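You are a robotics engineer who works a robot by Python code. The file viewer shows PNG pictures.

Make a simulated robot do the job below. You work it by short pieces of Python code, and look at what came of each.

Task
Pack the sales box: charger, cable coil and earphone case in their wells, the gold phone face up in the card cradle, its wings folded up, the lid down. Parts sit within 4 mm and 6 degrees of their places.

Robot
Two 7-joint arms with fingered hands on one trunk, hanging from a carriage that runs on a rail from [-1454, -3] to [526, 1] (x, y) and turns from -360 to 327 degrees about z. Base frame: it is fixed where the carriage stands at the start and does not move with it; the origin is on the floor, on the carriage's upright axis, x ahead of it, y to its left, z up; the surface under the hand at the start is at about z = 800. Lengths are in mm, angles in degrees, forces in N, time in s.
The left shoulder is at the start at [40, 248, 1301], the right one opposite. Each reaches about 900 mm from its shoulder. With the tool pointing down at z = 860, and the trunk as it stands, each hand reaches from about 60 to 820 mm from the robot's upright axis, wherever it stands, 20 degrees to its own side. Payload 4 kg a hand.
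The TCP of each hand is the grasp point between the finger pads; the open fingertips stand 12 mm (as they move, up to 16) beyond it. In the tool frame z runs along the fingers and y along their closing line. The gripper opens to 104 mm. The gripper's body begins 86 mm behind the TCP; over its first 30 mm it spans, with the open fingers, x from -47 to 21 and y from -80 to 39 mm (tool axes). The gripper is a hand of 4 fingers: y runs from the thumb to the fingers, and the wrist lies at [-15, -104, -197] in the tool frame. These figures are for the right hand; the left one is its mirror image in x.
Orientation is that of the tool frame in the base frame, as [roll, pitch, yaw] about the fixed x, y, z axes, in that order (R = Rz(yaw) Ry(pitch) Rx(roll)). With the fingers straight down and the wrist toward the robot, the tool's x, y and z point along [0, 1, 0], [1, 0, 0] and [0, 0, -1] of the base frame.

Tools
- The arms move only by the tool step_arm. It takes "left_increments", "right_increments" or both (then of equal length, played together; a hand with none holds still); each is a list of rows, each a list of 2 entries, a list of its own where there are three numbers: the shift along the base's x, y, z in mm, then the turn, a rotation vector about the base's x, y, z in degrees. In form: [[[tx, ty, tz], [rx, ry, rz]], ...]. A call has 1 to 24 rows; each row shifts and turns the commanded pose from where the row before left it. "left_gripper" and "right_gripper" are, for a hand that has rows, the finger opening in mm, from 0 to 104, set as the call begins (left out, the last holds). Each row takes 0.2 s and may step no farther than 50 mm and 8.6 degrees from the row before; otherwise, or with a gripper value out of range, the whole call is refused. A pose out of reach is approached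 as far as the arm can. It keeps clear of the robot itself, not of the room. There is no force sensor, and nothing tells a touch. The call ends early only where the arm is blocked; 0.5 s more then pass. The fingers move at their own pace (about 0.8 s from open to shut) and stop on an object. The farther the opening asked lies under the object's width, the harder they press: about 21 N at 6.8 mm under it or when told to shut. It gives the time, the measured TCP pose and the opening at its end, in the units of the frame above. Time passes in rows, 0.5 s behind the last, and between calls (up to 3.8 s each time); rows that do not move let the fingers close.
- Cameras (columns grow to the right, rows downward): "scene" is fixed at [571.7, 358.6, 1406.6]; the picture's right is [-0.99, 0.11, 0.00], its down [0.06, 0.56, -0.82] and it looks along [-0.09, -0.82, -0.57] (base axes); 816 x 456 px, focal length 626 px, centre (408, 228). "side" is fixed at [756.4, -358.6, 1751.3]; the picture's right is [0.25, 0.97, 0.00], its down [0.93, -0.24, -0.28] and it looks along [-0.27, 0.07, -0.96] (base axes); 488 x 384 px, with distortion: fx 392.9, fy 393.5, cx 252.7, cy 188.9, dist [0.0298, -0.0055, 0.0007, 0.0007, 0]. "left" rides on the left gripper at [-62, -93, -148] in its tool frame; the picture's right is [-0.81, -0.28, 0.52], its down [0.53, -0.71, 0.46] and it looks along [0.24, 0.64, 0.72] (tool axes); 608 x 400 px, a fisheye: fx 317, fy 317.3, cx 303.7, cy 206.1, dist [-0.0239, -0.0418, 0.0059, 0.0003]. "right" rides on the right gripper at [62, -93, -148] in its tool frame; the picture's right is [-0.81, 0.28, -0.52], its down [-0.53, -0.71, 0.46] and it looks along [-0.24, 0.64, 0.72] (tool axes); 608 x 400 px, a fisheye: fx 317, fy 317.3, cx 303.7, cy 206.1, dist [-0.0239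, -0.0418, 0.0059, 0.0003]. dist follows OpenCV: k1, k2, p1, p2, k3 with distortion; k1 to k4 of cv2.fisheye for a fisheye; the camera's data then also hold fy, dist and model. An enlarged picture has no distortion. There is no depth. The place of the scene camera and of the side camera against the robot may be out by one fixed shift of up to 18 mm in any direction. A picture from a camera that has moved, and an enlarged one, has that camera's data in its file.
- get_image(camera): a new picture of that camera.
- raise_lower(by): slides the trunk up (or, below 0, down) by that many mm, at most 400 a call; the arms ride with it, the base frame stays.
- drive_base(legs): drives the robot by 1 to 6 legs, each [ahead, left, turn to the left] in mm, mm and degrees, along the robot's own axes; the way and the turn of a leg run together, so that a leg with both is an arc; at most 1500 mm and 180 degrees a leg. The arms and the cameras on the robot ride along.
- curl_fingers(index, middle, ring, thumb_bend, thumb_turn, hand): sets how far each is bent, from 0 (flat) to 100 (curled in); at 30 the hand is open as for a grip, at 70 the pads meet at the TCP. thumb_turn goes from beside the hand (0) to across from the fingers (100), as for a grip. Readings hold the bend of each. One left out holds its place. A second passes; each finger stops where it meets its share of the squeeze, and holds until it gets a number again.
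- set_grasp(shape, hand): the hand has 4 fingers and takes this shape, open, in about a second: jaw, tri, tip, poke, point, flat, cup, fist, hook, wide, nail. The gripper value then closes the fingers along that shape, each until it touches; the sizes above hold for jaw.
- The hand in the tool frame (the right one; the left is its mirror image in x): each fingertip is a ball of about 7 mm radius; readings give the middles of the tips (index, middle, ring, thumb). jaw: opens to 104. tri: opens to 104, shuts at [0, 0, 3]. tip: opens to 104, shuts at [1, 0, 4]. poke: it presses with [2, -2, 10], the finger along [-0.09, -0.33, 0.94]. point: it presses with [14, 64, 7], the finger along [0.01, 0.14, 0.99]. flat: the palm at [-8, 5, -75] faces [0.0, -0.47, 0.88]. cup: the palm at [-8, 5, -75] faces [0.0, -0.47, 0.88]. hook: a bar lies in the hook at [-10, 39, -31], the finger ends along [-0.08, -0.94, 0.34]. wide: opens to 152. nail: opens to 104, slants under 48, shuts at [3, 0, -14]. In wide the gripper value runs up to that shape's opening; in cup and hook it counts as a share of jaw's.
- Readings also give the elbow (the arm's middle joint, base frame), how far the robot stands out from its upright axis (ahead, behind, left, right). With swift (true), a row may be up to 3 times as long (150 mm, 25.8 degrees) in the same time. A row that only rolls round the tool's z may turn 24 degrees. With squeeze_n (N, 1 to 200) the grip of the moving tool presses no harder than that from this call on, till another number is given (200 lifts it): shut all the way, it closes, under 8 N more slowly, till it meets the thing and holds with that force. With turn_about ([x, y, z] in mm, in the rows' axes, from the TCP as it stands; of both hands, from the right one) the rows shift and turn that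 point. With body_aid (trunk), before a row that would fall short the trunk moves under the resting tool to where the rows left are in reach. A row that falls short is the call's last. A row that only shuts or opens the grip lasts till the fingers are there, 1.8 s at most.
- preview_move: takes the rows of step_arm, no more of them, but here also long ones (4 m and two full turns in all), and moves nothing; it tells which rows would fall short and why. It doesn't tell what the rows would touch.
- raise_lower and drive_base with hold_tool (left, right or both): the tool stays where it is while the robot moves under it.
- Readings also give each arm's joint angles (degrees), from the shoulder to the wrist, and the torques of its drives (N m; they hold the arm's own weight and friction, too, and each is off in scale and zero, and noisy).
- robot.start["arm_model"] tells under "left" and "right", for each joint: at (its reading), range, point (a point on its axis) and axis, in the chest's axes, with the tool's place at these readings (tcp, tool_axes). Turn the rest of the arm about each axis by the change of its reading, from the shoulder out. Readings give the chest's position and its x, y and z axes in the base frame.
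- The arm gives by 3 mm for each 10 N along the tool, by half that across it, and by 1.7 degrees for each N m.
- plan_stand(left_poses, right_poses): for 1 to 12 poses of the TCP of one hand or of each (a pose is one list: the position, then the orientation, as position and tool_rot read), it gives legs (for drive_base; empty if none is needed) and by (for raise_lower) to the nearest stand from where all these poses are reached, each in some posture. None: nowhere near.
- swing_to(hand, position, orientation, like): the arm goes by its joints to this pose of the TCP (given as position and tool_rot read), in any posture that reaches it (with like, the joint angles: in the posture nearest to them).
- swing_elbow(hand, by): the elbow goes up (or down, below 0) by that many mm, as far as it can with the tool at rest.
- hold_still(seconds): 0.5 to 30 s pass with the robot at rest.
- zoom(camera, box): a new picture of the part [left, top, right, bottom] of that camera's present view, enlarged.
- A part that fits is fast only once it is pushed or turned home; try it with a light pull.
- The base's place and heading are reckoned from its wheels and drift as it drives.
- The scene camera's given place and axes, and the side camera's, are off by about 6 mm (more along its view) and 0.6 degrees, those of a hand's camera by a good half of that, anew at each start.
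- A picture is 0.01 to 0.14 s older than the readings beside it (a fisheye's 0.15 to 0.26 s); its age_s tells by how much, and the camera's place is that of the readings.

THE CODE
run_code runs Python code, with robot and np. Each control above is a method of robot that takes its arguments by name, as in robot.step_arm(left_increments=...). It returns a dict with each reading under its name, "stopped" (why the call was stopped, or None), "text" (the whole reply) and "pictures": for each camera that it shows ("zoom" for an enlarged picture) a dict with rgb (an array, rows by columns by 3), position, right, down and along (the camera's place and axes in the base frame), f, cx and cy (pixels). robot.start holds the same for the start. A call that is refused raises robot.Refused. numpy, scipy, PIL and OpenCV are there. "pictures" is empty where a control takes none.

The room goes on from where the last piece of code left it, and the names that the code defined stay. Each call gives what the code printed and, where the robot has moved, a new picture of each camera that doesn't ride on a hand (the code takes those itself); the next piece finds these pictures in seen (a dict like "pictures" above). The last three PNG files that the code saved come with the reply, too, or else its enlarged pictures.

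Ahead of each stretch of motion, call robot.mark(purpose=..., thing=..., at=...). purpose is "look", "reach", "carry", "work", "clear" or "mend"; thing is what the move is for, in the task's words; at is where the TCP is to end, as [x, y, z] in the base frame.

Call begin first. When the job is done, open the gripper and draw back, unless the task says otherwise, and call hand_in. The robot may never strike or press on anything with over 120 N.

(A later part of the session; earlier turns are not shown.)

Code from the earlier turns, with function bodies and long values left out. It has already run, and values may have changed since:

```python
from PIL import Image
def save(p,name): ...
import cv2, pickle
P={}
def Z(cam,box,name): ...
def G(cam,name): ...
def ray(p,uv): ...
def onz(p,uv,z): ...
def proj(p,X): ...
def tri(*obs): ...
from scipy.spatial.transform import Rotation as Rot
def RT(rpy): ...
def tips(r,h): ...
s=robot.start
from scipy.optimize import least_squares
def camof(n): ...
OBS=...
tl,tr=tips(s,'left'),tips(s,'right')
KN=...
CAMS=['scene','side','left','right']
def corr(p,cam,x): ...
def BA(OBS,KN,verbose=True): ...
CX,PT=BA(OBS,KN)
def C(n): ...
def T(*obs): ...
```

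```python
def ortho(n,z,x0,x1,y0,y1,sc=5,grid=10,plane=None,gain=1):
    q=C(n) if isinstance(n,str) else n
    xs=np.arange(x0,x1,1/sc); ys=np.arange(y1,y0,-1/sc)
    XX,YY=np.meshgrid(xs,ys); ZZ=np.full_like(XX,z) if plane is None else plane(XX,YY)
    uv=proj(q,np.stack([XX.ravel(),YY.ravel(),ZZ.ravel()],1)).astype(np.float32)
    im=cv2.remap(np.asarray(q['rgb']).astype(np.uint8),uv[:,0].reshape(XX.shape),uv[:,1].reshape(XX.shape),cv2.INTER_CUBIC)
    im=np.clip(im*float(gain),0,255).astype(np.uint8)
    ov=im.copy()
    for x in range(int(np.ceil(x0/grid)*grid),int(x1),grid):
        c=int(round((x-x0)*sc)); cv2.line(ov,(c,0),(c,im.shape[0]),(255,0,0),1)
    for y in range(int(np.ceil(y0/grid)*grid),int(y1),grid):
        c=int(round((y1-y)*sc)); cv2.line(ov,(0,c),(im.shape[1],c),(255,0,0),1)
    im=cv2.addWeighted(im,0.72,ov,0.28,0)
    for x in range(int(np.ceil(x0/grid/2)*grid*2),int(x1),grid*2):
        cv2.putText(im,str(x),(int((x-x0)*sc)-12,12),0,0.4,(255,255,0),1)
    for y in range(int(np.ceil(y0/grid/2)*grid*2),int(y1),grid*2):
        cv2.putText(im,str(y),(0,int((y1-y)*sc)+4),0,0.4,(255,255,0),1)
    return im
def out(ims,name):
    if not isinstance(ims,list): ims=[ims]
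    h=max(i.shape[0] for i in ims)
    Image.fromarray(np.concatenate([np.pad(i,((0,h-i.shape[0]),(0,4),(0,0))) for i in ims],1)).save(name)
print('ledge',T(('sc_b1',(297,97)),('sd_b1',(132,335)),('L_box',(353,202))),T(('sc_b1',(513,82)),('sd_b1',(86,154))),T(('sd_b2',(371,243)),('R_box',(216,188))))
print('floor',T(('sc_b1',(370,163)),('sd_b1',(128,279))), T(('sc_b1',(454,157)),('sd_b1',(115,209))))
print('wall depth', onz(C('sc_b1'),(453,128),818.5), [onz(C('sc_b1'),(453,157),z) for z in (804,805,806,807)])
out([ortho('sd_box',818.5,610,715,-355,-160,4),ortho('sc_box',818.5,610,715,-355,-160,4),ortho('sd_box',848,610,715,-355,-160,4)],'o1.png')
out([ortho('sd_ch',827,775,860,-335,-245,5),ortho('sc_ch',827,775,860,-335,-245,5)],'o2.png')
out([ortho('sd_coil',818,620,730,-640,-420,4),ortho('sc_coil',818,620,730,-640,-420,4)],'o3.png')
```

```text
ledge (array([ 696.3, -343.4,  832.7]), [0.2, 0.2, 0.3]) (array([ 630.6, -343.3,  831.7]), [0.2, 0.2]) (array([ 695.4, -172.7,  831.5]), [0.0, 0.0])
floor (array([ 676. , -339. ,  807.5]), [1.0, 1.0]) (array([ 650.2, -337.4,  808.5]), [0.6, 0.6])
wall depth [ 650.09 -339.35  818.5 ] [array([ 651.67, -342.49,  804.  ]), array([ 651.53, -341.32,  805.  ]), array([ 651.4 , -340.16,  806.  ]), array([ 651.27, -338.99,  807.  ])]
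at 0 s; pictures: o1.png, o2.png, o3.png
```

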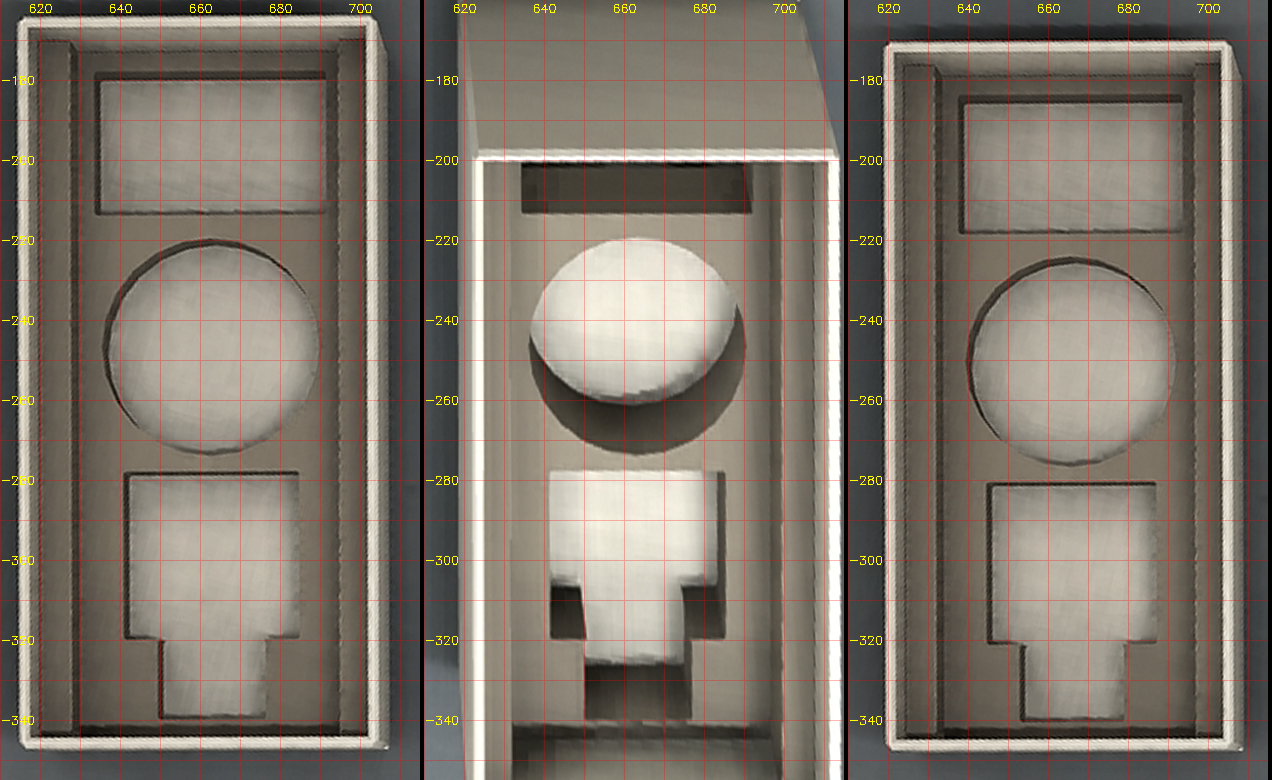

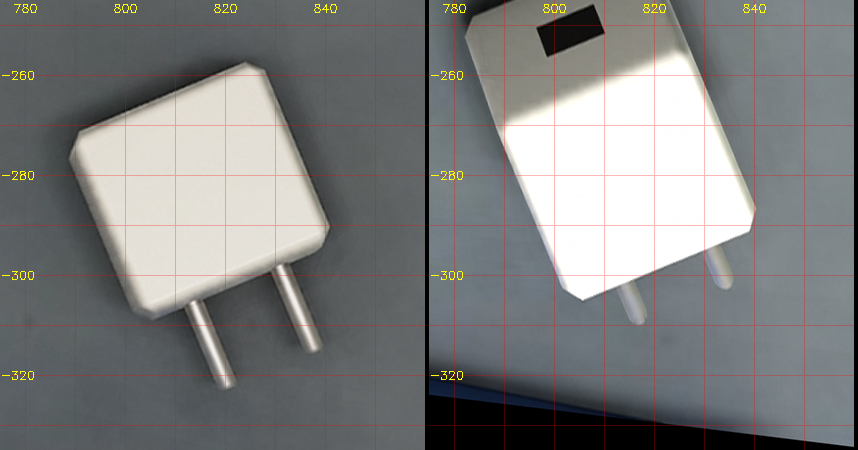

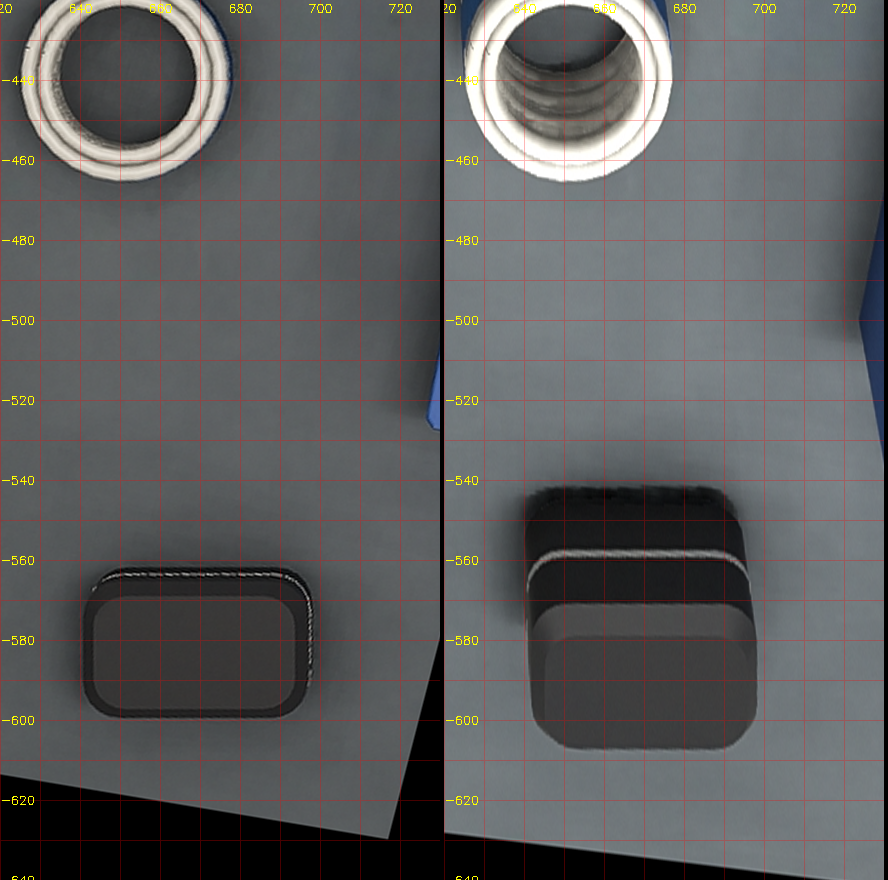

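```python
print('charger',T(('sc_ch',(247,155)),('sd_ch',(236,276))),T(('sc_ch',(461,85)),('sd_ch',(170,178))))
print('usb',T(('sc_ch',(416,301)),('L_box',(102,252))))
print('case top',T(('sc_coil',(367,65)),('sd_coil',(83,254))))
print('coil',T(('sc_coil',(413,336)),('sd_coil',(378,137))))
for a,b in [((176,340),(432,298)),((443,352),(419,101)),((590,54),(51,124)),((361,45),(53,324))]:
    print('lid',T(('sc_lid',a),('sd_lid',b)))
print('lid bottom',T(('sc_lid',(455,423)),('L_box',(279,204))))
print('far block',T(('sc_ph2',(281,200)),('R_ph',(399,261))),T(('sc_ph2',(268,57)),('R_ph',(550,350))),T(('sc_ph2',(374,50)),('R_ph',(528,418))))
print('near block',T(('sc_ph2',(314,424)),('L_box',(528,404)),('L_card',(250,161))))
l=np.array([PT[k] for k in ['l1','l2','l3','l4']]); pc=l.mean(0)
pa=(l[0]+l[3]-l[1]-l[2]); pa/=np.linalg.norm(pa)
pb=PT['dot']-pc; pb-=pa*(pb@pa); pb/=np.linalg.norm(pb); pn=np.cross(pa,pb); print(pc,pa,pb,pn)
def orthoF(n,o,a,b,u0,u1,v0,v1,sc=5,grid=10,gain=1):
    q=dict(C(n) if isinstance(n,str) else n); M=np.stack([a,b,np.cross(a,b)])
    q['position']=M@(q['position']-o)
    for k in ('right','down','along'): q[k]=M@q[k]
    return ortho(q,0,u0,u1,v0,v1,sc,grid,gain=gain)
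out([orthoF(n,pc,pa,pb,-50,50,-90,90,3.5) for n in ('sd_ph','sc_ph2','R_ph','L_card')],'o1.png')
c=np.array([PT[k] for k in ['c1','c2','c3','c4']]); cc=c.mean(0)
ca=c[0]+c[3]-c[1]-c[2]; print(np.linalg.norm(ca)/2); ca/=np.linalg.norm(ca); cb=c[2]+c[3]-c[0]-c[1]; print(np.linalg.norm(cb)/2); cb-=ca*(cb@ca); cb/=np.linalg.norm(cb); cn=np.cross(ca,cb);print(cc,ca,cb,cn)
out([orthoF(n,cc,ca,cb,-95,110,-65,65,3.5) for n in ('sd_ph','sc_ph')],'o2.png')
out(ortho('sd_ph',812,370,630,-480,-120,3),'o3.png')
```

```text
charger (array([ 839.4, -293.1,  825.1]), [0.4, 0.4]) (array([ 804.5, -306. ,  826.1]), [1.1, 1.1])
usb (array([ 807.6, -262.7,  816. ]), [0.1, 0.1])
case top (array([ 669.5, -581.4,  824.2]), [0.7, 0.7])
coil (array([ 651.3, -438.9,  817.1]), [0.2, 0.2])
lid (array([ 851.5, -361.8,  835.3]), [0.0, 0.0])
lid (array([ 761.6, -344.9,  834.8]), [0.5, 0.5])
lid (array([ 727.3, -523.4,  835. ]), [0.0, 0.0])
lid (array([ 817.6, -540.4,  835.4]), [0.2, 0.2])
lid bottom (array([ 762.5, -344.7,  803.6]), [0.2, 0.2])
far block (array([ 559.8, -448.4,  812.9]), [0.6, 0.6]) (array([ 560.5, -547.7,  814.1]), [0.1, 0.1]) (array([ 516.6, -548.9,  813.3]), [0.1, 0.1])
near block (array([ 555.4, -318.1,  812.7]), [0.5, 0.9, 1.0])
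[ 505.18 -394.03  821.68] [ 0.96 -0.2   0.17] [0.2  0.98 0.05] [-0.18 -0.02  0.98]
169.13489892726085
106.69230838785138
[ 472.68 -230.39  811.13] [0.97 0.22 0.09] [-0.22  0.98 -0.03] [-0.1   0.01  1.  ]
at 0 s; pictures: o1.png, o2.png, o3.png
```

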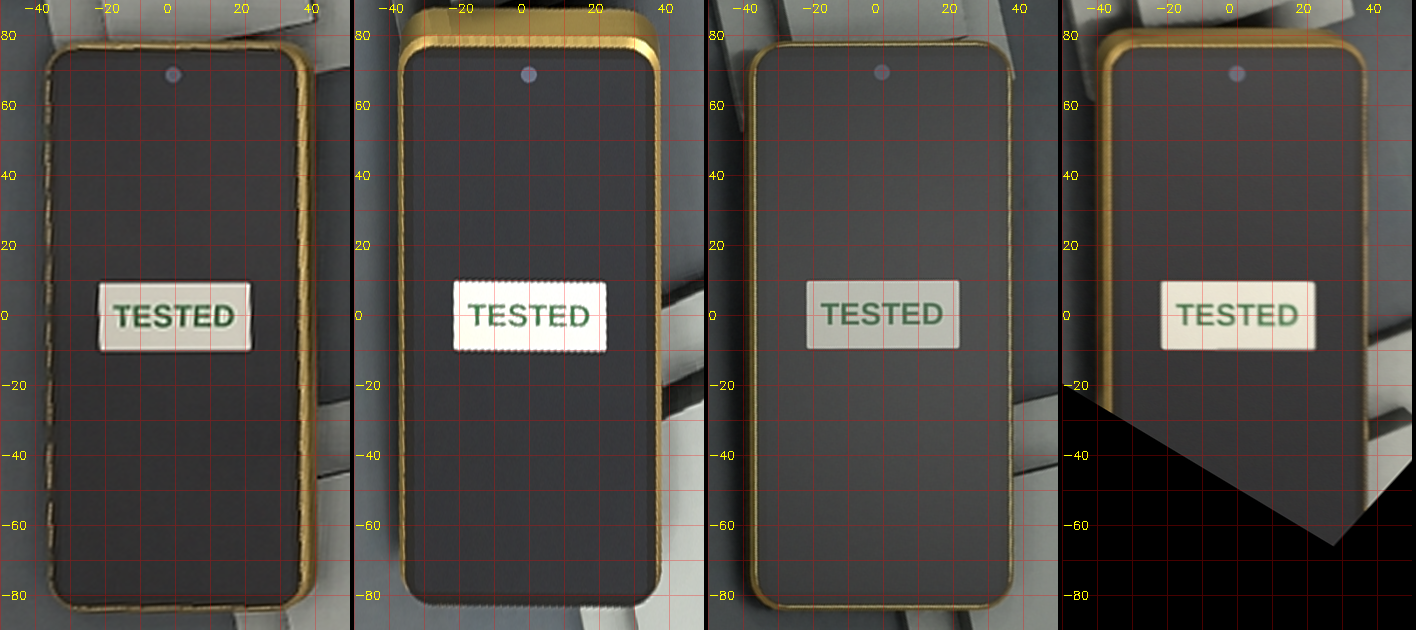

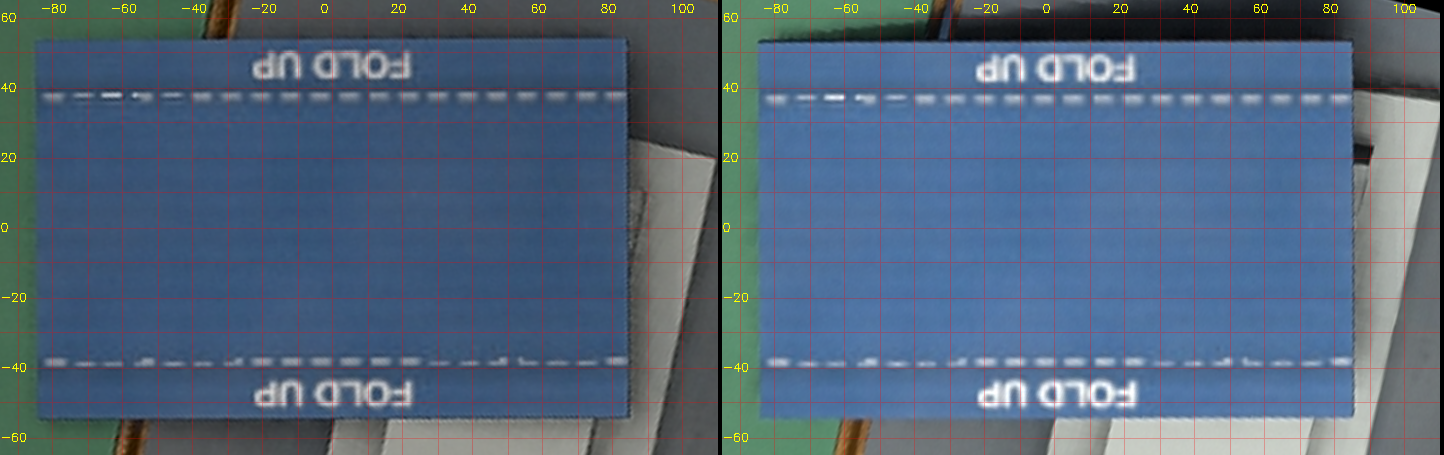

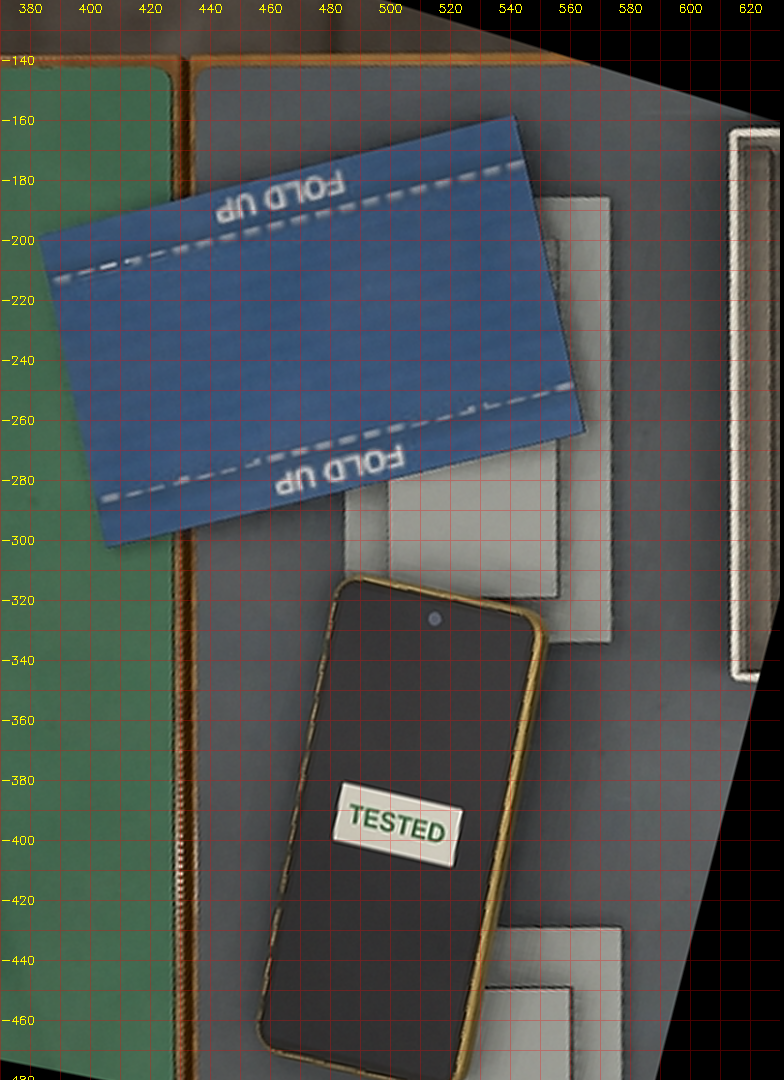

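```python
AM=robot.start['arm_model']
def FK(h,q,full=False):
    m=AM[h]; R=np.eye(3); t=np.zeros(3); pts=[]
    for i in range(7):
        p=np.array(m['point'][i]); a=np.array(m['axis'][i]); a=a/np.linalg.norm(a)
        pts.append(R@p+t)
        Ri=Rot.from_rotvec(a*np.radians(q[i]-m['at'][i])).as_matrix()
        t=R@(p-Ri@p)+t; R=R@Ri
    X=R@np.array(m['tcp'])+t; Rt=R@np.array(m['tool_axes']).T
    return (X,Rt,pts) if full else (X,Rt)
def Ry(deg):
    # tool down, tool y at heading deg
    a=np.radians(deg); y=np.array([np.cos(a),np.sin(a),0]); z=np.array([0,0,-1.]); return np.stack([np.cross(y,z),y,z],1)
def IK(h,X,R,q0,base=(0,0,0,1301.2),w=0.02):
    Rb=Rot.from_euler('z',base[2],degrees=True).as_matrix(); o=np.array([base[0],base[1],base[3]])
    Xc=Rb.T@(np.array(X)-o); Rc=Rb.T@R; rg=np.array(AM[h]['range']); mid=rg.mean(1); hf=(rg[:,1]-rg[:,0])/2
    def f(q):
        x,r=FK(h,q); return np.concatenate([x-Xc,Rot.from_matrix(r@Rc.T).as_rotvec()*200,w*(q-q0)*0.3,1.0*((q-mid)/hf)**5])
    o_=least_squares(f,np.clip(q0,rg[:,0]+.1,rg[:,1]-.1),bounds=(rg[:,0],rg[:,1]))
    e=f(o_.x); el=Rb@FK(h,o_.x,True)[2][3]+o
    return o_.x,np.linalg.norm(e[:6]),el
qR=np.array(s['right_joint angles'])
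def test(base,seq):
    q=qR.copy()
    print('base',base)
    for n,X,hd in seq:
        q,e,el=IK('right',X,Ry(hd),q,base); print('  %-8s'%n,q.round(0),round(e,1),el.round(0))
seqA=[('pre',(700,-400,1000),50),('chg',(815,-283,822),113),('chgw',(663,-298,826),90),('coil',(651,-418,815),90),('coilw',(663,-225,820),90),('case',(669,-581,820),90),('casew',(663,-205,830),90),('card',(473,-230,812),103),('cardw',(663,-258,850),0),('phone',(505,-396,818),-11),('lid',(790,-443,825),-11),('lidw',(663,-258,860),0)]
seqB=[('pre',(700,-400,1000),-30),('chg',(815,-283,822),-67),('chgw',(663,-298,826),-90),('coil',(651,-418,815),-90),('coilw',(663,-225,820),-90),('case',(669,-581,820),-90),('casew',(663,-205,830),-90),('card',(473,-230,812),-77),('cardw',(663,-258,850),0),('phone',(505,-396,818),-11),('lid',(790,-443,825),-11),('lidw',(663,-258,860),0)]
for b in [(250,0,0,1301),(350,0,0,1301),(350,0,-20,1301)]:
    test(b,seqA)
test((300,0,0,1301),seqB)
```

```text
base (250, 0, 0, 1301)
  pre      [-27. 126. -13. 109.   0.  24.  86.] 0.0 [ 400. -516. 1451.]
  chg      [-66. 147.  13.  89.   6.  34.  40.] 104.1 [ 554. -419. 1386.]
  chgw     [-66. 147.   1. 102.  39.  29.  24.] 25.9 [ 551. -425. 1384.]
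  coil     [-66. 129.  -0.  92.  13.  36.  34.] 27.9 [ 491. -499. 1357.]
  coilw    [-66. 147.   9. 109.  39.  19.  26.] 42.4 [ 553. -421. 1385.]
  case     [-66. 119.  -0.  74.   2.  50.  34.] 54.2 [ 445. -533. 1337.]
  casew    [-66. 147.  11. 110.  37.  17.  30.] 38.9 [ 554. -420. 1385.]
  card     [-66. 135.   0. 128.  40.  10.  -2.] 33.6 [ 513. -477. 1367.]
  cardw    [-66. 147.   9. 125.   3. -44. 144.] 13.8 [ 553. -421. 1385.]
  phone    [-35.  98. -37. 131. -24. -48. 124.] 0.0 [ 325. -572. 1309.]
  lid      [ 20.  63. -45.  91.  34. -42.  48.] 0.0 [ 369. -527. 1152.]
  lidw     [  9.  65. -47. 126.  13. -59.  66.] 0.0 [ 335. -532. 1146.]
base (350, 0, 0, 1301)
  pre      [ -4. 126. -39. 125.   1.  20.  76.] 0.0 [ 427. -522. 1473.]
  chg      [-66. 147.   9.  97.   9.  34.  35.] 60.4 [ 653. -421. 1385.]
  chgw     [-66. 134.   0. 113.  31.  21.  19.] 4.1 [ 609. -481. 1365.]
  coil     [-63. 116.  -2.  99.  -3.  35.  37.] 0.0 [ 530. -540. 1337.]
  coilw    [-66. 147.   2. 120.  67.  18.  -6.] 25.8 [ 652. -424. 1384.]
  case     [-66. 109.  -0.  74.  -7.  56.  33.] 15.9 [ 499. -555. 1316.]
  casew    [-66. 147.   5. 122.  69.  16.  -7.] 22.1 [ 652. -423. 1384.]
  card     [-31.  82. -35. 133.  74. -32. -72.] 0.0 [ 379. -567. 1233.]
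  cardw    [-40.  12.   1. 137.   4. -60.   9.] 0.0 [ 208. -315. 1039.]
  phone    [-61. -12.  33. 134.  42. -44. -31.] 0.0 [ 122. -200. 1121.]
  lid      [-12.  11.  23. 108.  19. -64.  -8.] 0.0 [ 354. -321.  985.]
  lidw     [-40.   9.   3. 139.   5. -62.   5.] 0.0 [ 207. -298. 1036.]
base (350, 0, -20, 1301)
  pre      [-45. 133.  12. 112. -11.  24.  94.] 0.0 [ 391. -528. 1440.]
  chg      [-66. 147.  27. 103. -16.  28.  50.] 148.5 [ 497. -493. 1390.]
  chgw     [-66. 147.  16. 112.   8.  20.  43.] 58.2 [ 493. -497. 1387.]
  coil     [-66. 147.   5. 100.  16.  32.  30.] 49.5 [ 490. -501. 1384.]
  coilw    [-66. 147.  20. 119.   5.  12.  48.] 85.3 [ 495. -495. 1388.]
  case     [-66. 141.   0.  83.  10.  44.  28.] 75.1 [ 461. -522. 1375.]
  casew    [-66. 147.  23. 120.   1.  11.  54.] 85.1 [ 496. -495. 1388.]
  card     [-66. 147.   6. 133.  22.   8.  11.] 59.2 [ 490. -500. 1384.]
  cardw    [-66. 147.  19. 130.   3. -37. 128.] 52.0 [ 494. -496. 1387.]
  phone    [-66.  97.  -0. 132. -21. -39. 105.] 8.9 [ 238. -566. 1289.]
  lid      [-66. 147.  14. 104.   2. -19. 136.] 62.0 [ 493. -498. 1386.]
  lidw     [-66. 147.  20. 131.   4. -38. 127.] 44.4 [ 495. -496. 1388.]
base (300, 0, 0, 1301)
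  pre      [-11. 111. -18. 137.  38. -56. 104.] 0.0 [ 388. -555. 1400.]
  chg      [ 33.  38. -59.  93.  14. -98. 113.] 0.0 [ 503. -426. 1081.]
  chgw     [  41.   53.  -82.  114.   34. -108.  155.] 0.0 [ 488. -487. 1136.]
  coil     [ 31.  69. -73. 114.  31. -95. 145.] 0.0 [ 423. -539. 1180.]
  coilw    [  50.   41.  -93.  110.   41. -110.  165.] 0.0 [ 542. -438. 1130.]
  case     [ 44.  81. -85. 100.  38. -73. 132.] 0.0 [ 398. -564. 1244.]
  casew    [  56.   38.  -98.  110.   47. -110.  169.] 0.0 [ 564. -424. 1142.]
  card     [  33.   50. -105.  133.   17. -115.  172.] 4.7 [ 460. -477. 1102.]
  cardw    [ 46.  74. -96. 131.   4. -57.  89.] 0.0 [ 423. -552. 1216.]
  phone    [  23.   97. -100.  133.  -33.  -48.  124.] 0.0 [ 331. -574. 1309.]
  lid      [ 49.  76. -88. 100.  27. -34.  74.] 0.0 [ 424. -555. 1230.]
  lidw     [ 39.  75. -86. 133.   6. -58.  86.] 0.0 [ 412. -554. 1213.]
at 0 s; pictures: none, as the robot has not moved
```

```python
def test(base,seq,q0):
    q=np.array(q0,float)
    print('base',base)
    for n,X,hd in seq:
        q,e,el=IK('right',X,Ry(hd),q,base); print('  %-8s'%n,q.round(0),round(e,1),el.round(0))
for b in [(250,0,0,1301),(350,0,0,1301),(300,0,0,1200),(400,0,-30,1301)]:
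    test(b,seqA[1:],[20,50,-20,80,0,-20,-60])
```

```text
base (250, 0, 0, 1301)
  chg      [  47.   24.  -36.   40.   76.  -93. -114.] 0.0 [ 529. -364. 1112.]
  chgw     [  7.  51. -24.  95.  86. -72. -80.] 0.0 [ 344. -493. 1092.]
  coil     [  4.  59. -20.  83.  98. -75. -97.] 0.0 [ 332. -520. 1126.]
  coilw    [ 11.  47. -32.  99.  81. -68. -71.] 0.0 [ 362. -474. 1078.]
  case     [  29.   57.  -33.   42.  102.  -89. -123.] 0.0 [ 406. -511. 1148.]
  casew    [ 16.  49. -39. 101.  82. -65. -66.] 0.0 [ 376. -481. 1089.]
  card     [ -4.  73. -45. 124.  85. -46. -76.] 0.0 [ 304. -553. 1186.]
  cardw    [-19.  20.  -5. 124.   8. -66.  17.] 0.0 [ 219. -358. 1003.]
  phone    [-47.   2.  26. 131.  26. -51.  -9.] 0.0 [  71. -271. 1061.]
  lid      [  5.  16.  15.  91.  16. -62.  -3.] 0.0 [ 345. -344.  995.]
  lidw     [-19.  13.  -1. 126.   6. -69.   9.] 0.0 [ 215. -320.  992.]
base (350, 0, 0, 1301)
  chg      [  29.   42.  -39.   76.   87.  -86. -100.] 0.0 [ 533. -453. 1092.]
  chgw     [ -0.  75. -38. 112. 100. -48. -80.] 0.0 [ 413. -557. 1198.]
  coil     [ -15.   83.  -27.   99.  122.  -50. -106.] 0.0 [ 403. -569. 1243.]
  coilw    [ -0.  63. -37. 116.  83. -52. -65.] 0.0 [ 414. -530. 1138.]
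  case     [ -10.   69.  -10.   67.  112.  -81. -121.] 0.0 [ 400. -549. 1176.]
  casew    [ -9.  51. -22. 118.  74. -65. -64.] 0.0 [ 383. -494. 1087.]
  card     [-22.  83. -44. 133.  75. -31. -71.] 0.0 [ 388. -568. 1237.]
  cardw    [  83.   72. -147.  137.  164.   60.  -66.] 17.7 [ 505. -551. 1261.]
  phone    [  27.   99. -113.  134.  136.   51.  -50.] 0.0 [ 369. -573. 1316.]
  lid      [  92.   78. -147.  107.  164.   29.  -57.] 31.5 [ 475. -562. 1279.]
  lidw     [  84.   73. -147.  138.  164.   60.  -68.] 19.5 [ 495. -554. 1264.]
base (300, 0, 0, 1200)
  chg      [ 45.  45. -47.  75.  96. -92. -94.] 0.0 [ 529. -462. 1041.]
  chgw     [ 26.  81. -51. 116. 109. -55. -73.] 0.0 [ 389. -566. 1144.]
  coil     [ 25.  91. -55. 104. 126. -58. -98.] 0.0 [ 365. -573. 1189.]
  coilw    [ 32.  73. -57. 120.  97. -54. -59.] 0.0 [ 418. -551. 1106.]
  case     [  21.   84.  -43.   71.  128.  -80. -116.] 0.0 [ 381. -569. 1155.]
  casew    [ 24.  68. -47. 122.  91. -59. -54.] 0.0 [ 417. -541. 1080.]
  card     [ 13.  96. -61. 144.  91. -37. -70.] 0.1 [ 353. -574. 1208.]
  cardw    [-45. 147.  -8. 144. 164.  47. -22.] 30.2 [ 553. -429. 1368.]
  phone    [-43. 131. -47. 144. 135.  58. -16.] 22.6 [ 488. -509. 1329.]
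  lid      [-49. 147. -13. 111. 164.  22. -10.] 2.6 [ 562. -431. 1353.]
  lidw     [-43. 147.  -9. 144. 164.  45. -22.] 31.2 [ 545. -429. 1378.]
base (400, 0, -30, 1301)
  chg      [  49.    7.  -58.   49.   79.  -93. -111.] 0.0 [ 526. -376. 1102.]
  chgw     [ 31.  42. -58.  98.  85. -75. -81.] 0.0 [ 339. -478. 1086.]
  coil     [ 36.  48. -59.  85.  95. -77. -98.] 0.0 [ 330. -504. 1119.]
  coilw    [ 34.  38. -67. 102.  81. -68. -72.] 0.0 [ 360. -470. 1081.]
  case     [  53.   40.  -66.   44.  103.  -89. -124.] 0.0 [ 410. -506. 1150.]
  casew    [ 37.  38. -72. 104.  81. -66. -67.] 0.0 [ 373. -475. 1089.]
  card     [ 26.  63. -78. 125.  78. -60. -82.] 0.0 [ 245. -514. 1147.]
  cardw    [-11.  28. -32. 127.   9. -65.  13.] 0.0 [ 214. -340. 1008.]
  phone    [-26.  82. -34. 131.  -6. -34.  72.] 0.0 [ 147. -508. 1232.]
  lid      [ 27.  39. -49.  93.  31. -51.  25.] 0.0 [ 337. -467. 1073.]
  lidw     [ 10.  46. -55. 129.  12. -63.  38.] 0.0 [ 254. -452. 1064.]
at 0 s; pictures: none, as the robot has not moved
```

```python
robot.mark(purpose='reach',thing='charger',at=[815,-283,823])
r=robot.drive_base(legs=[[280,0,0]]); print(r['text'])
r=robot.set_grasp(shape='tri',hand='right'); print(r['text'])
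S=r
G('right','R1');G('left','L1')
```

```text
time_s: 2.4
left_position: [672.7, -32.0, 1047.2]
left_tool_rot: [-180.0, -0.1, 90.0]
left_opening: 103.7
left_shape: jaw
left_bend: [30.0, 30.0, 30.0, 30.0, 97.0]
left_fingertips: [[-6.5, 57.7, 4.5], [11.1, 58.9, 3.8], [27.5, 59.9, -0.4], [-0.3, -59.3, 1.7]]
left_joint angles: [12.3, -8.0, -47.5, 125.8, -25.1, -111.9, 33.4]
left_joint torques: [6.66, -5.27, 0.96, 5.47, -0.31, 0.55, 0.26]
left_elbow: [410.2, 179.4, 995.6]
right_position: [656.6, -437.5, 1087.3]
right_tool_rot: [-180.0, -0.1, 90.0]
right_opening: 103.7
right_shape: jaw
right_bend: [30.0, 30.0, 30.0, 30.0, 97.0]
right_fingertips: [[6.3, 57.8, 3.0], [-11.1, 58.6, 3.9], [-28.0, 59.1, 0.2], [-0.3, -59.0, 2.7]]
right_joint angles: [5.6, 144.2, -40.1, 136.9, 41.0, -4.0, 87.4]
right_joint torques: [4.8, 8.91, 3.56, -4.47, -0.01, 0.01, 0.02]
right_elbow: [325.7, -452.9, 1555.3]
trunk travel left (down, up): [-423.0, 340.0]
robot x, y, heading: [285.6, 1.5, -0.1]
stands out: [464.0, 94.0, 312.0, 533.0]
chest position: [285.1, 0.1, 1299.7]
chest axes: [[1.0, 0.0, -0.0001], [0.0, 1.0, -0.0002], [0.0001, 0.0002, 1.0]]
time_s: 3.3
left_position: [672.6, -30.2, 1045.8]
left_tool_rot: [-180.0, -0.1, 90.0]
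left_opening: 103.7
left_shape: jaw
left_bend: [30.0, 30.0, 30.0, 30.0, 97.0]
left_fingertips: [[-6.5, 57.7, 4.5], [11.1, 58.9, 3.8], [27.5, 59.9, -0.4], [-0.3, -59.3, 1.7]]
left_joint angles: [12.3, -8.0, -47.5, 125.8, -25.1, -111.9, 33.4]
left_joint torques: [6.57, -5.51, 0.87, 5.65, -0.3, 0.51, 0.19]
left_elbow: [412.9, 179.2, 992.2]
right_position: [657.5, -437.8, 1087.7]
right_tool_rot: [-180.0, -0.1, 90.0]
right_opening: 101.8
right_shape: tri
right_bend: [31.0, 30.0, 92.0, 30.0, 97.0]
right_fingertips: [[8.8, 58.3, 2.6], [-10.0, 58.7, 4.0], [-25.8, -6.6, -51.4], [-0.3, -59.0, 2.7]]
right_joint angles: [5.6, 144.1, -40.1, 136.9, 41.0, -4.0, 87.4]
right_joint torques: [5.12, 9.5, 4.03, -3.69, -0.02, -0.02, 0.06]
right_elbow: [325.7, -452.9, 1555.3]
trunk travel left (down, up): [-423.0, 340.0]
robot x, y, heading: [286.0, 1.5, -0.1]
stands out: [464.0, 94.0, 312.0, 533.0]
chest position: [285.6, 0.3, 1299.7]
chest axes: [[1.0, 0.0, 0.0], [0.0, 1.0, 0.0], [0.0, 0.0, 1.0]]
at 3 s; pictures: scene, side, R1.png, L1.png
```

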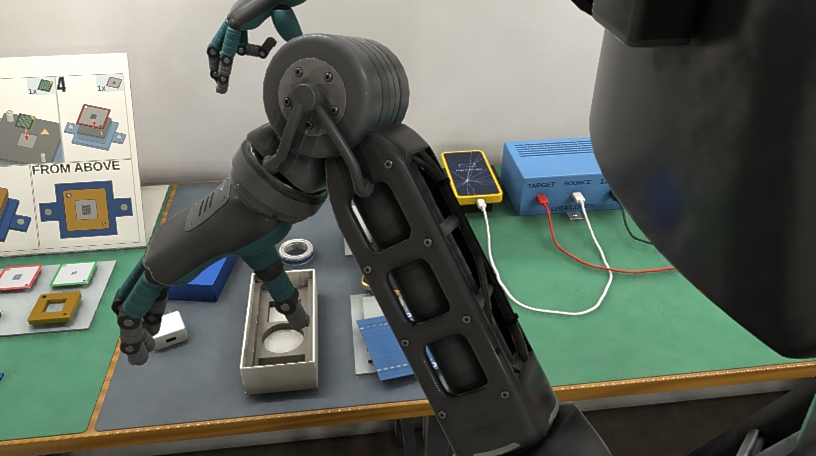

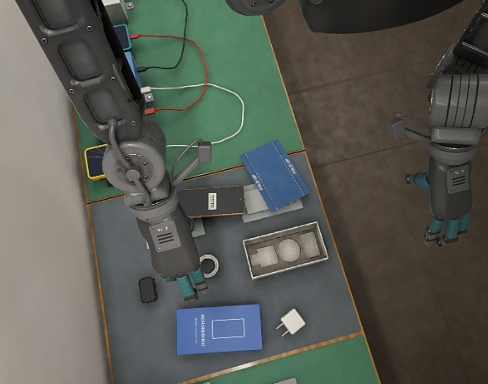

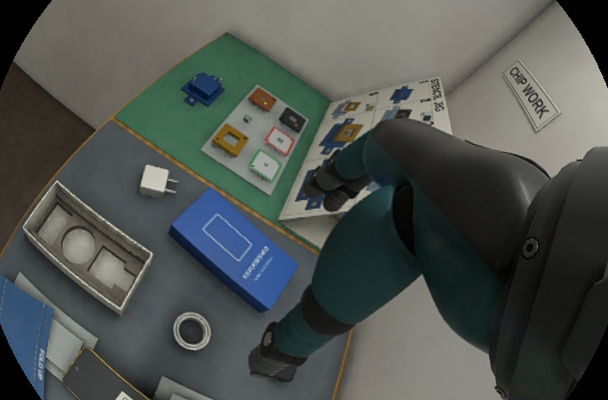

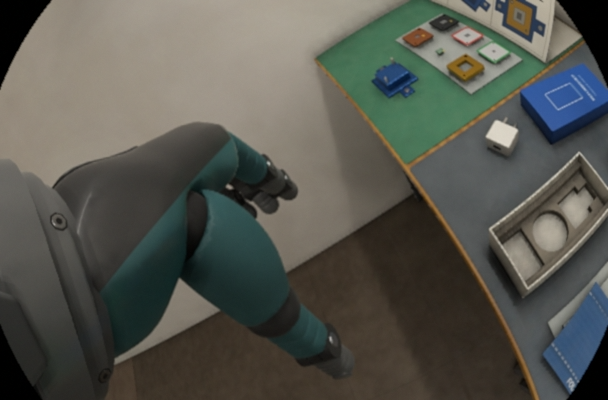

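```python
def state():
    return S
def rows(p0,R0,wps,step=40,rot=7.5):
    # wps: list of (pos,R[,step]); straight pieces
    out_=[];p=np.array(p0,float);R=R0
    for w in wps:
        q=np.array(w[0],float); Rq=R if w[1] is None else w[1]; st=w[2] if len(w)>2 else step
        rv=np.degrees(Rot.from_matrix(Rq@R.T).as_rotvec())
        n=int(max(1,np.ceil(np.linalg.norm(q-p)/st-1e-6),np.ceil(np.linalg.norm(rv)/rot-1e-6)))
        for i in range(n): out_.append([((q-p)/n).tolist(),(rv/n).tolist()])
        p=q;R=Rq
    return out_
ZR=[[0,0,0],[0,0,0]]
CMD={'left':(np.array(S['left_position']),RT(S['left_tool_rot'])),'right':(np.array(S['right_position']),RT(S['right_tool_rot']))}
rl=rows(*CMD['left'],[((500,110,930),Ry(-40))],step=20,rot=3)
rr=rows(*CMD['right'],[((815,-283,930),Ry(112.5))])
print(len(rl),len(rr))
n=max(len(rl),len(rr)); rl+= [ZR]*(n-len(rl)); rr+=[ZR]*(n-len(rr))
print(robot.preview_move(left_increments=rl,right_increments=rr+[])['text'])
rr2=rows(*CMD['right'],[((815,-283,930),Ry(112.5)),((815,-283,823),None),((815,-283,900),None),((663,-298,900),Ry(90))],step=50,rot=8.5)
print(len(rr2),robot.preview_move(right_increments=rr2)['text'])
Z('right',[15,175,165,325],'R1_box');Z('left',[480,145,608,305],'L1_box')
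for n in ['R1_box','L1_box']: print(n,proj(C(n),[PT[k] for k in 'ABCD']))
```

```text
14 16
left hand would fall short: row 7, 8, 9, 10, 11, 12, 13, 14 (row 7: joint 4 at its end (1 is at the shoulder); short by 15.0 mm and 2.0 degrees; the last pose is in reach with the trunk moved by 100.0 mm; with body_aid the robot looks for a place from which the rows are in reach)
left fingertips at the last pose, as now bent (base frame): [[541.0, 68.0, 927.0], [553.0, 80.0, 926.0], [565.0, 92.0, 930.0], [455.0, 147.0, 928.0]]
right fingertips at the last pose, as now bent (base frame): [[783.0, -233.0, 926.0], [799.0, -225.0, 925.0], [840.0, -281.0, 980.0], [836.0, -338.0, 927.0]]
23 every row is in reach
right fingertips at the last pose, as now bent (base frame): [[652.0, -240.0, 896.0], [670.0, -239.0, 895.0], [686.0, -306.0, 950.0], [662.0, -357.0, 897.0]]
R1_box [[581.91 255.23]
 [492.56 374.92]
 [151.8  222.16]
 [314.12 113.51]]
L1_box [[336.31 109.79]
 [562.35 220.64]
 [137.01 410.4 ]
 [ 17.01 281.12]]
at 3 s; pictures: scene, side, R1_box.png, L1_box.png
```

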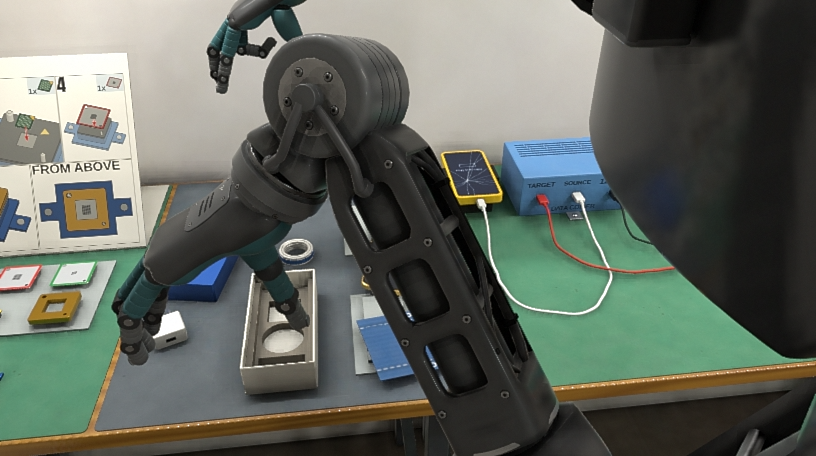

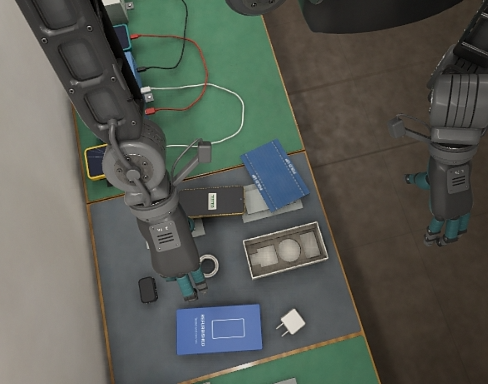

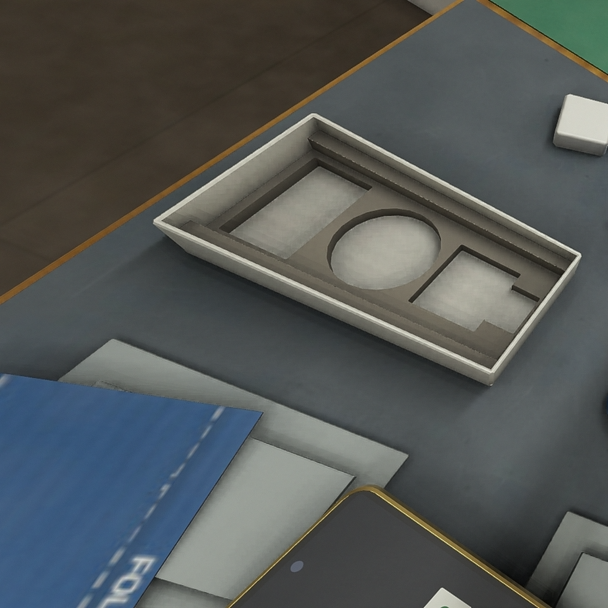

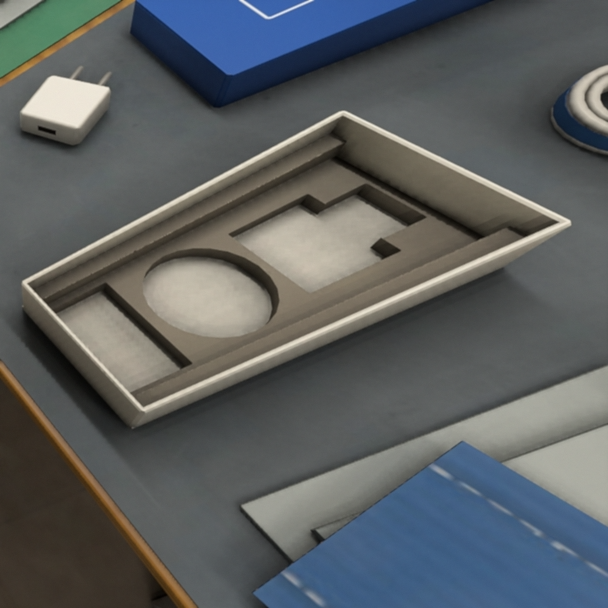

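```python
def go(wps,grip=None,step=40,rot=7.5,hand='right',extra=0,show=True,**kw):
    global S
    rw=rows(*CMD[hand],wps,step,rot)+[ZR]*extra
    a={hand+'_increments':rw}
    if grip is not None: a[hand+'_gripper']=grip
    r=robot.step_arm(**a,**kw); S=r
    R=CMD[hand][1]
    for w in wps:
        if w[1] is not None: R=w[1]
    if wps: CMD[hand]=(np.array(wps[-1][0],float),R)
    if show: rep(r,hand)
    return r
def rep(r,hand='right'):
    e=np.degrees(Rot.from_matrix(RT(r[hand+'_tool_rot'])@CMD[hand][1].T).as_rotvec())
    print('t',r['time_s'],'stopped',r['stopped'],'pos',r[hand+'_position'],'err',(np.array(r[hand+'_position'])-CMD[hand][0]).round(1),e.round(1),'open',r[hand+'_opening'],'bend',r[hand+'_bend'])
    print('  tips',r[hand+'_fingertips'],'q',r[hand+'_joint angles'],'chest',r['chest position'])
lw=[((625,20,935),Ry(-15)),((520,110,895),Ry(-40))]
rl=rows(*CMD['left'],lw,step=18,rot=4)
rr=rows(*CMD['right'],[((815,-283,900),Ry(112.5))])
n=max(len(rl),len(rr)); rl+= [ZR]*(n-len(rl)); rr+=[ZR]*(n-len(rr))
t=robot.preview_move(left_increments=rl,right_increments=rr)['text']; print(n,t)
if 'short' not in t:
    S=robot.step_arm(left_increments=rl,right_increments=rr,right_gripper=60)
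    CMD['left']=(np.array(lw[-1][0],float),lw[-1][1]); CMD['right']=(np.array([815,-283,900.]),Ry(112.5))
    rep(S,'left');rep(S)
    G('right','R2');G('left','L2');Z('scene',[100,200,280,370],'sc_2')
```

```text
16 left hand would fall short: row 13, 14, 15, 16 (row 13: joint 4 at its end (1 is at the shoulder); short by 4.0 mm and 1.0 degrees; the last pose is in reach with the trunk moved by 50.0 mm; with body_aid the robot looks for a place from which the rows are in reach)
left fingertips at the last pose, as now bent (base frame): [[561.0, 68.0, 893.0], [572.0, 80.0, 892.0], [584.0, 93.0, 896.0], [475.0, 147.0, 894.0]]
right fingertips at the last pose, as now bent (base frame): [[783.0, -233.0, 897.0], [799.0, -225.0, 896.0], [840.0, -281.0, 951.0], [836.0, -338.0, 898.0]]
at 3 s; pictures: scene, side
```

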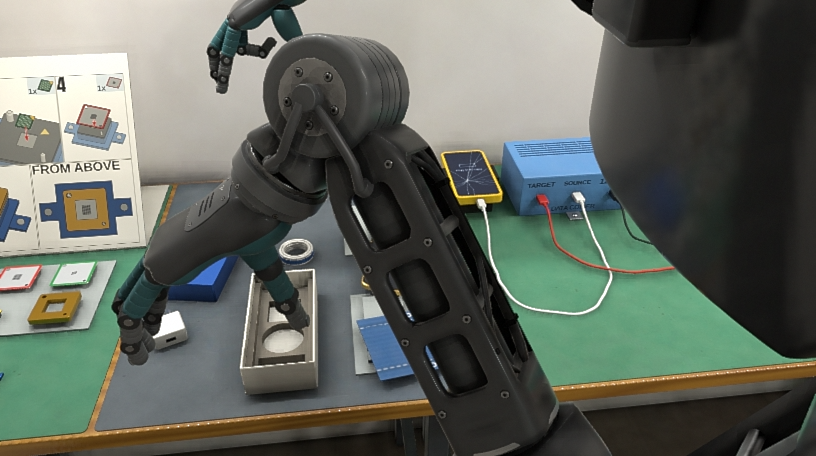

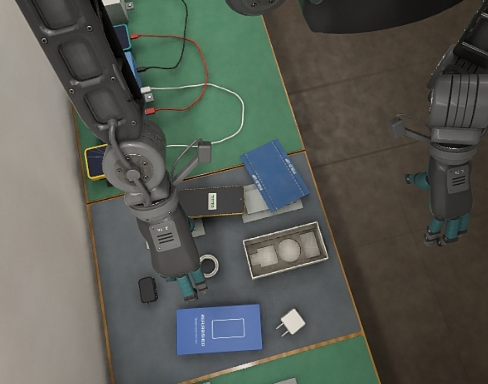

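```python
lw=[((630,5,935),Ry(-15)),((545,60,880),Ry(-38))]
rl=rows(*CMD['left'],lw,step=15,rot=4)
rr=rows(*CMD['right'],[((815,-283,900),Ry(112.5))])
n=max(len(rl),len(rr)); rl+= [ZR]*(n-len(rl)); rr+=[ZR]*(n-len(rr))
t=robot.preview_move(left_increments=rl,right_increments=rr)['text']; print(n,t)
if 'short' not in t:
    S=robot.step_arm(left_increments=rl,right_increments=rr,right_gripper=60)
    CMD['left']=(np.array(lw[-1][0],float),lw[-1][1]); CMD['right']=(np.array([815,-283,900.]),Ry(112.5))
    rep(S,'left');rep(S)
    G('right','R2');G('left','L2');Z('scene',[100,200,280,370],'sc_2')
```

```text
17 every row is in reach
left fingertips at the last pose, as now bent (base frame): [[588.0, 19.0, 877.0], [599.0, 32.0, 876.0], [610.0, 45.0, 880.0], [499.0, 96.0, 878.0]]
right fingertips at the last pose, as now bent (base frame): [[783.0, -233.0, 897.0], [799.0, -225.0, 896.0], [840.0, -281.0, 951.0], [836.0, -338.0, 898.0]]
t 8.2 stopped None pos [546.7, 59.6, 879.7] err [ 1.7 -0.4 -0.3] [-0.3  0.1 -0.1] open 103.7 bend [30.0, 30.0, 30.0, 30.0, 97.0]
  tips [[-6.5, 57.7, 4.5], [11.1, 58.9, 3.8], [27.5, 59.9, -0.4], [-0.3, -59.3, 1.7]] q [-10.2, 40.5, -48.7, 139.9, 2.2, -66.8, 25.2] chest [286.1, 0.5, 1300.0]
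t 8.2 stopped None pos [813.3, -283.2, 897.3] err [-1.7 -0.2 -2.7] [ 0.2 -0.3 -0.1] open 59.5 bend [47.0, 47.0, 95.0, 47.0, 100.0]
  tips [[8.9, 37.5, 4.3], [-9.5, 37.0, 4.3], [-25.3, -6.9, -54.3], [0.3, -38.0, 3.1]] q [44.5, 41.2, -46.1, 69.0, 93.1, -91.3, -97.5] chest [286.1, 0.5, 1300.0]
at 8 s; pictures: scene, side, R2.png, L2.png, sc_2.png
```

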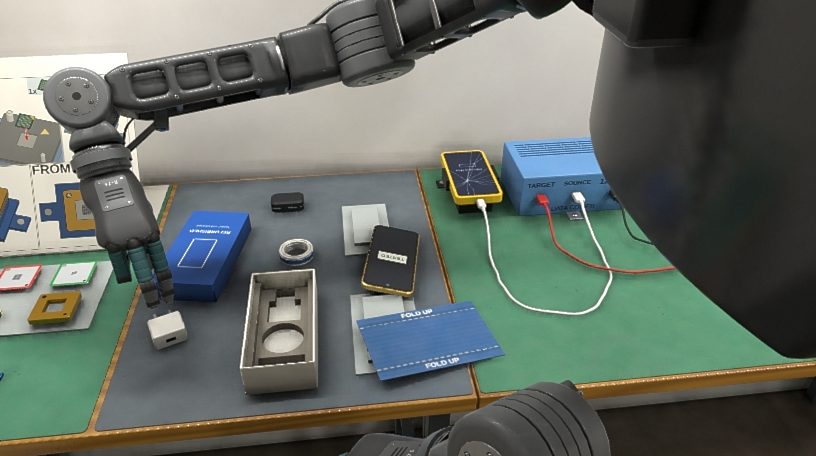

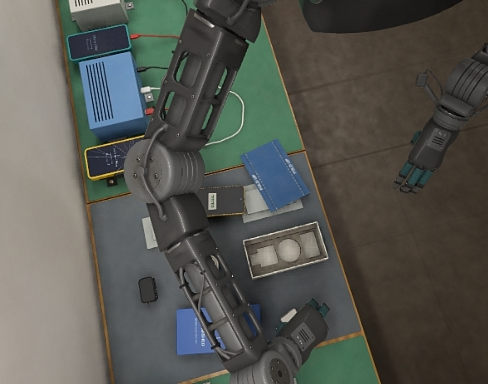

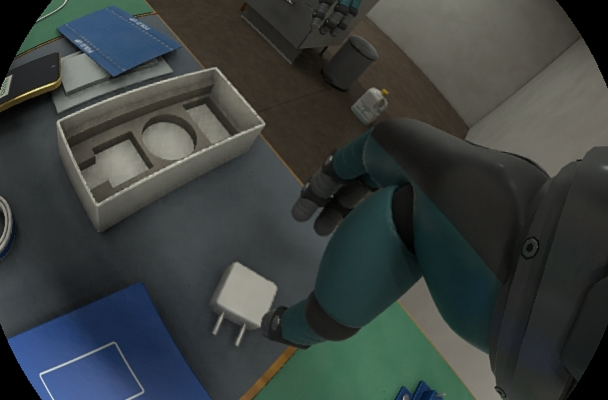

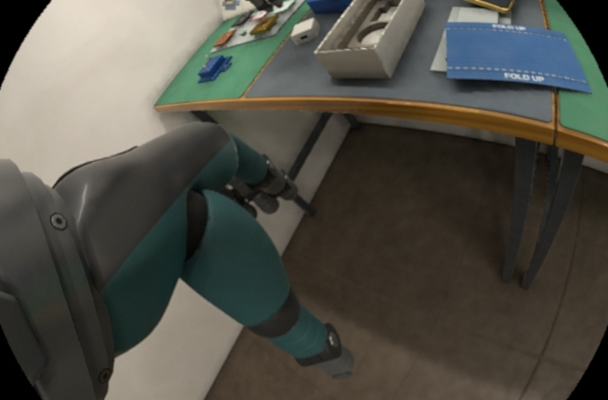

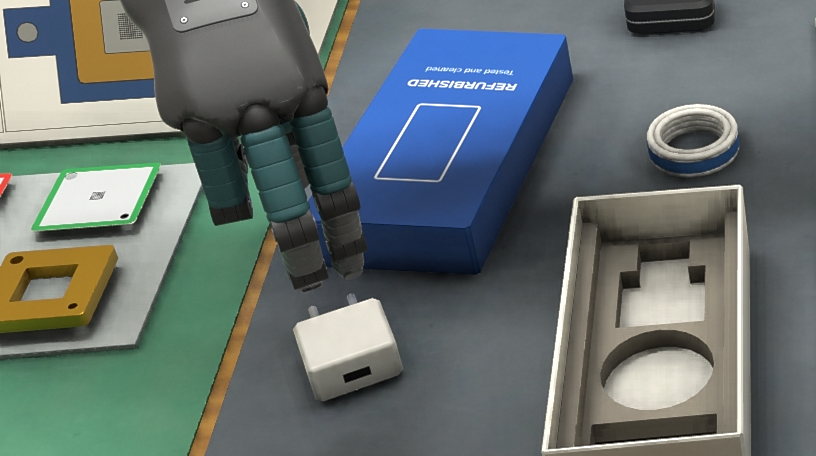

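```python
def draw(n,polys,name=None,col=(255,0,0),dots=None,scale=1,gain=1):
    q=C(n) if isinstance(n,str) else n
    im=np.clip(np.asarray(q['rgb']).astype(float)*gain,0,255).astype(np.uint8).copy()
    if scale!=1: im=cv2.resize(im,None,fx=scale,fy=scale,interpolation=cv2.INTER_CUBIC)
    for pl in polys:
        uv=(proj(q,pl)+0.5)*scale-0.5
        cv2.polylines(im,[np.round(uv*16).astype(np.int32)],True,col,1,cv2.LINE_AA,4)
    if dots is not None:
        for X in dots:
            uv=(proj(q,X)[0]+0.5)*scale-0.5; rr_=7*q['f']*scale/((X-q['position'])@q['along'])
            cv2.circle(im,tuple(np.round(uv*16).astype(int).tolist()),int(rr_*16),(0,255,0),1,cv2.LINE_AA,4)
    if name: out(im,name)
    return im
def rect(cx,cy,z,w,l,yaw=0):
    a=np.radians(yaw); u=np.array([np.cos(a),np.sin(a),0]); v=np.array([-np.sin(a),np.cos(a),0]); c=np.array([cx,cy,z])
    return np.array([c+u*w/2*i+v*l/2*j for i,j in [(-1,-1),(1,-1),(1,1),(-1,1)]])
def circ(cx,cy,z,r): 
    a=np.linspace(0,2*np.pi,48,endpoint=False); return np.stack([cx+r*np.cos(a),cy+r*np.sin(a),0*a+z],1)
BOX=[np.array([PT[k] for k in 'ABCD']),rect(663.1,-298.4,818.5,43.7,41.8),circ(663,-246.5,818.5,27),rect(663,-195.5,818.5,58,35.5)]
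Z('right',[190,180,370,360],'R2_ch');Z('right',[45,55,275,240],'R2_box');Z('scene',[125,255,215,355],'sc_3')
chg=[rect(814.3,-282.3,z,41,39,22.5) for z in (805,823)]
out([draw('R2_ch',chg,dots=tips(S,'right')[[0,1,3]]),draw('R2_box',BOX)],'o1.png')
draw('sc_3',chg,'o2.png',dots=tips(S,'right')[[0,1,3]])
out([ortho('R2_ch',825.5,775,860,-335,-245,5),ortho('sd_ch',825.5,775,860,-335,-245,5),ortho('sc_3',825.5,775,860,-335,-245,5)],'o3.png')
```

```text
at 8 s; pictures: o1.png, o2.png, o3.png
```

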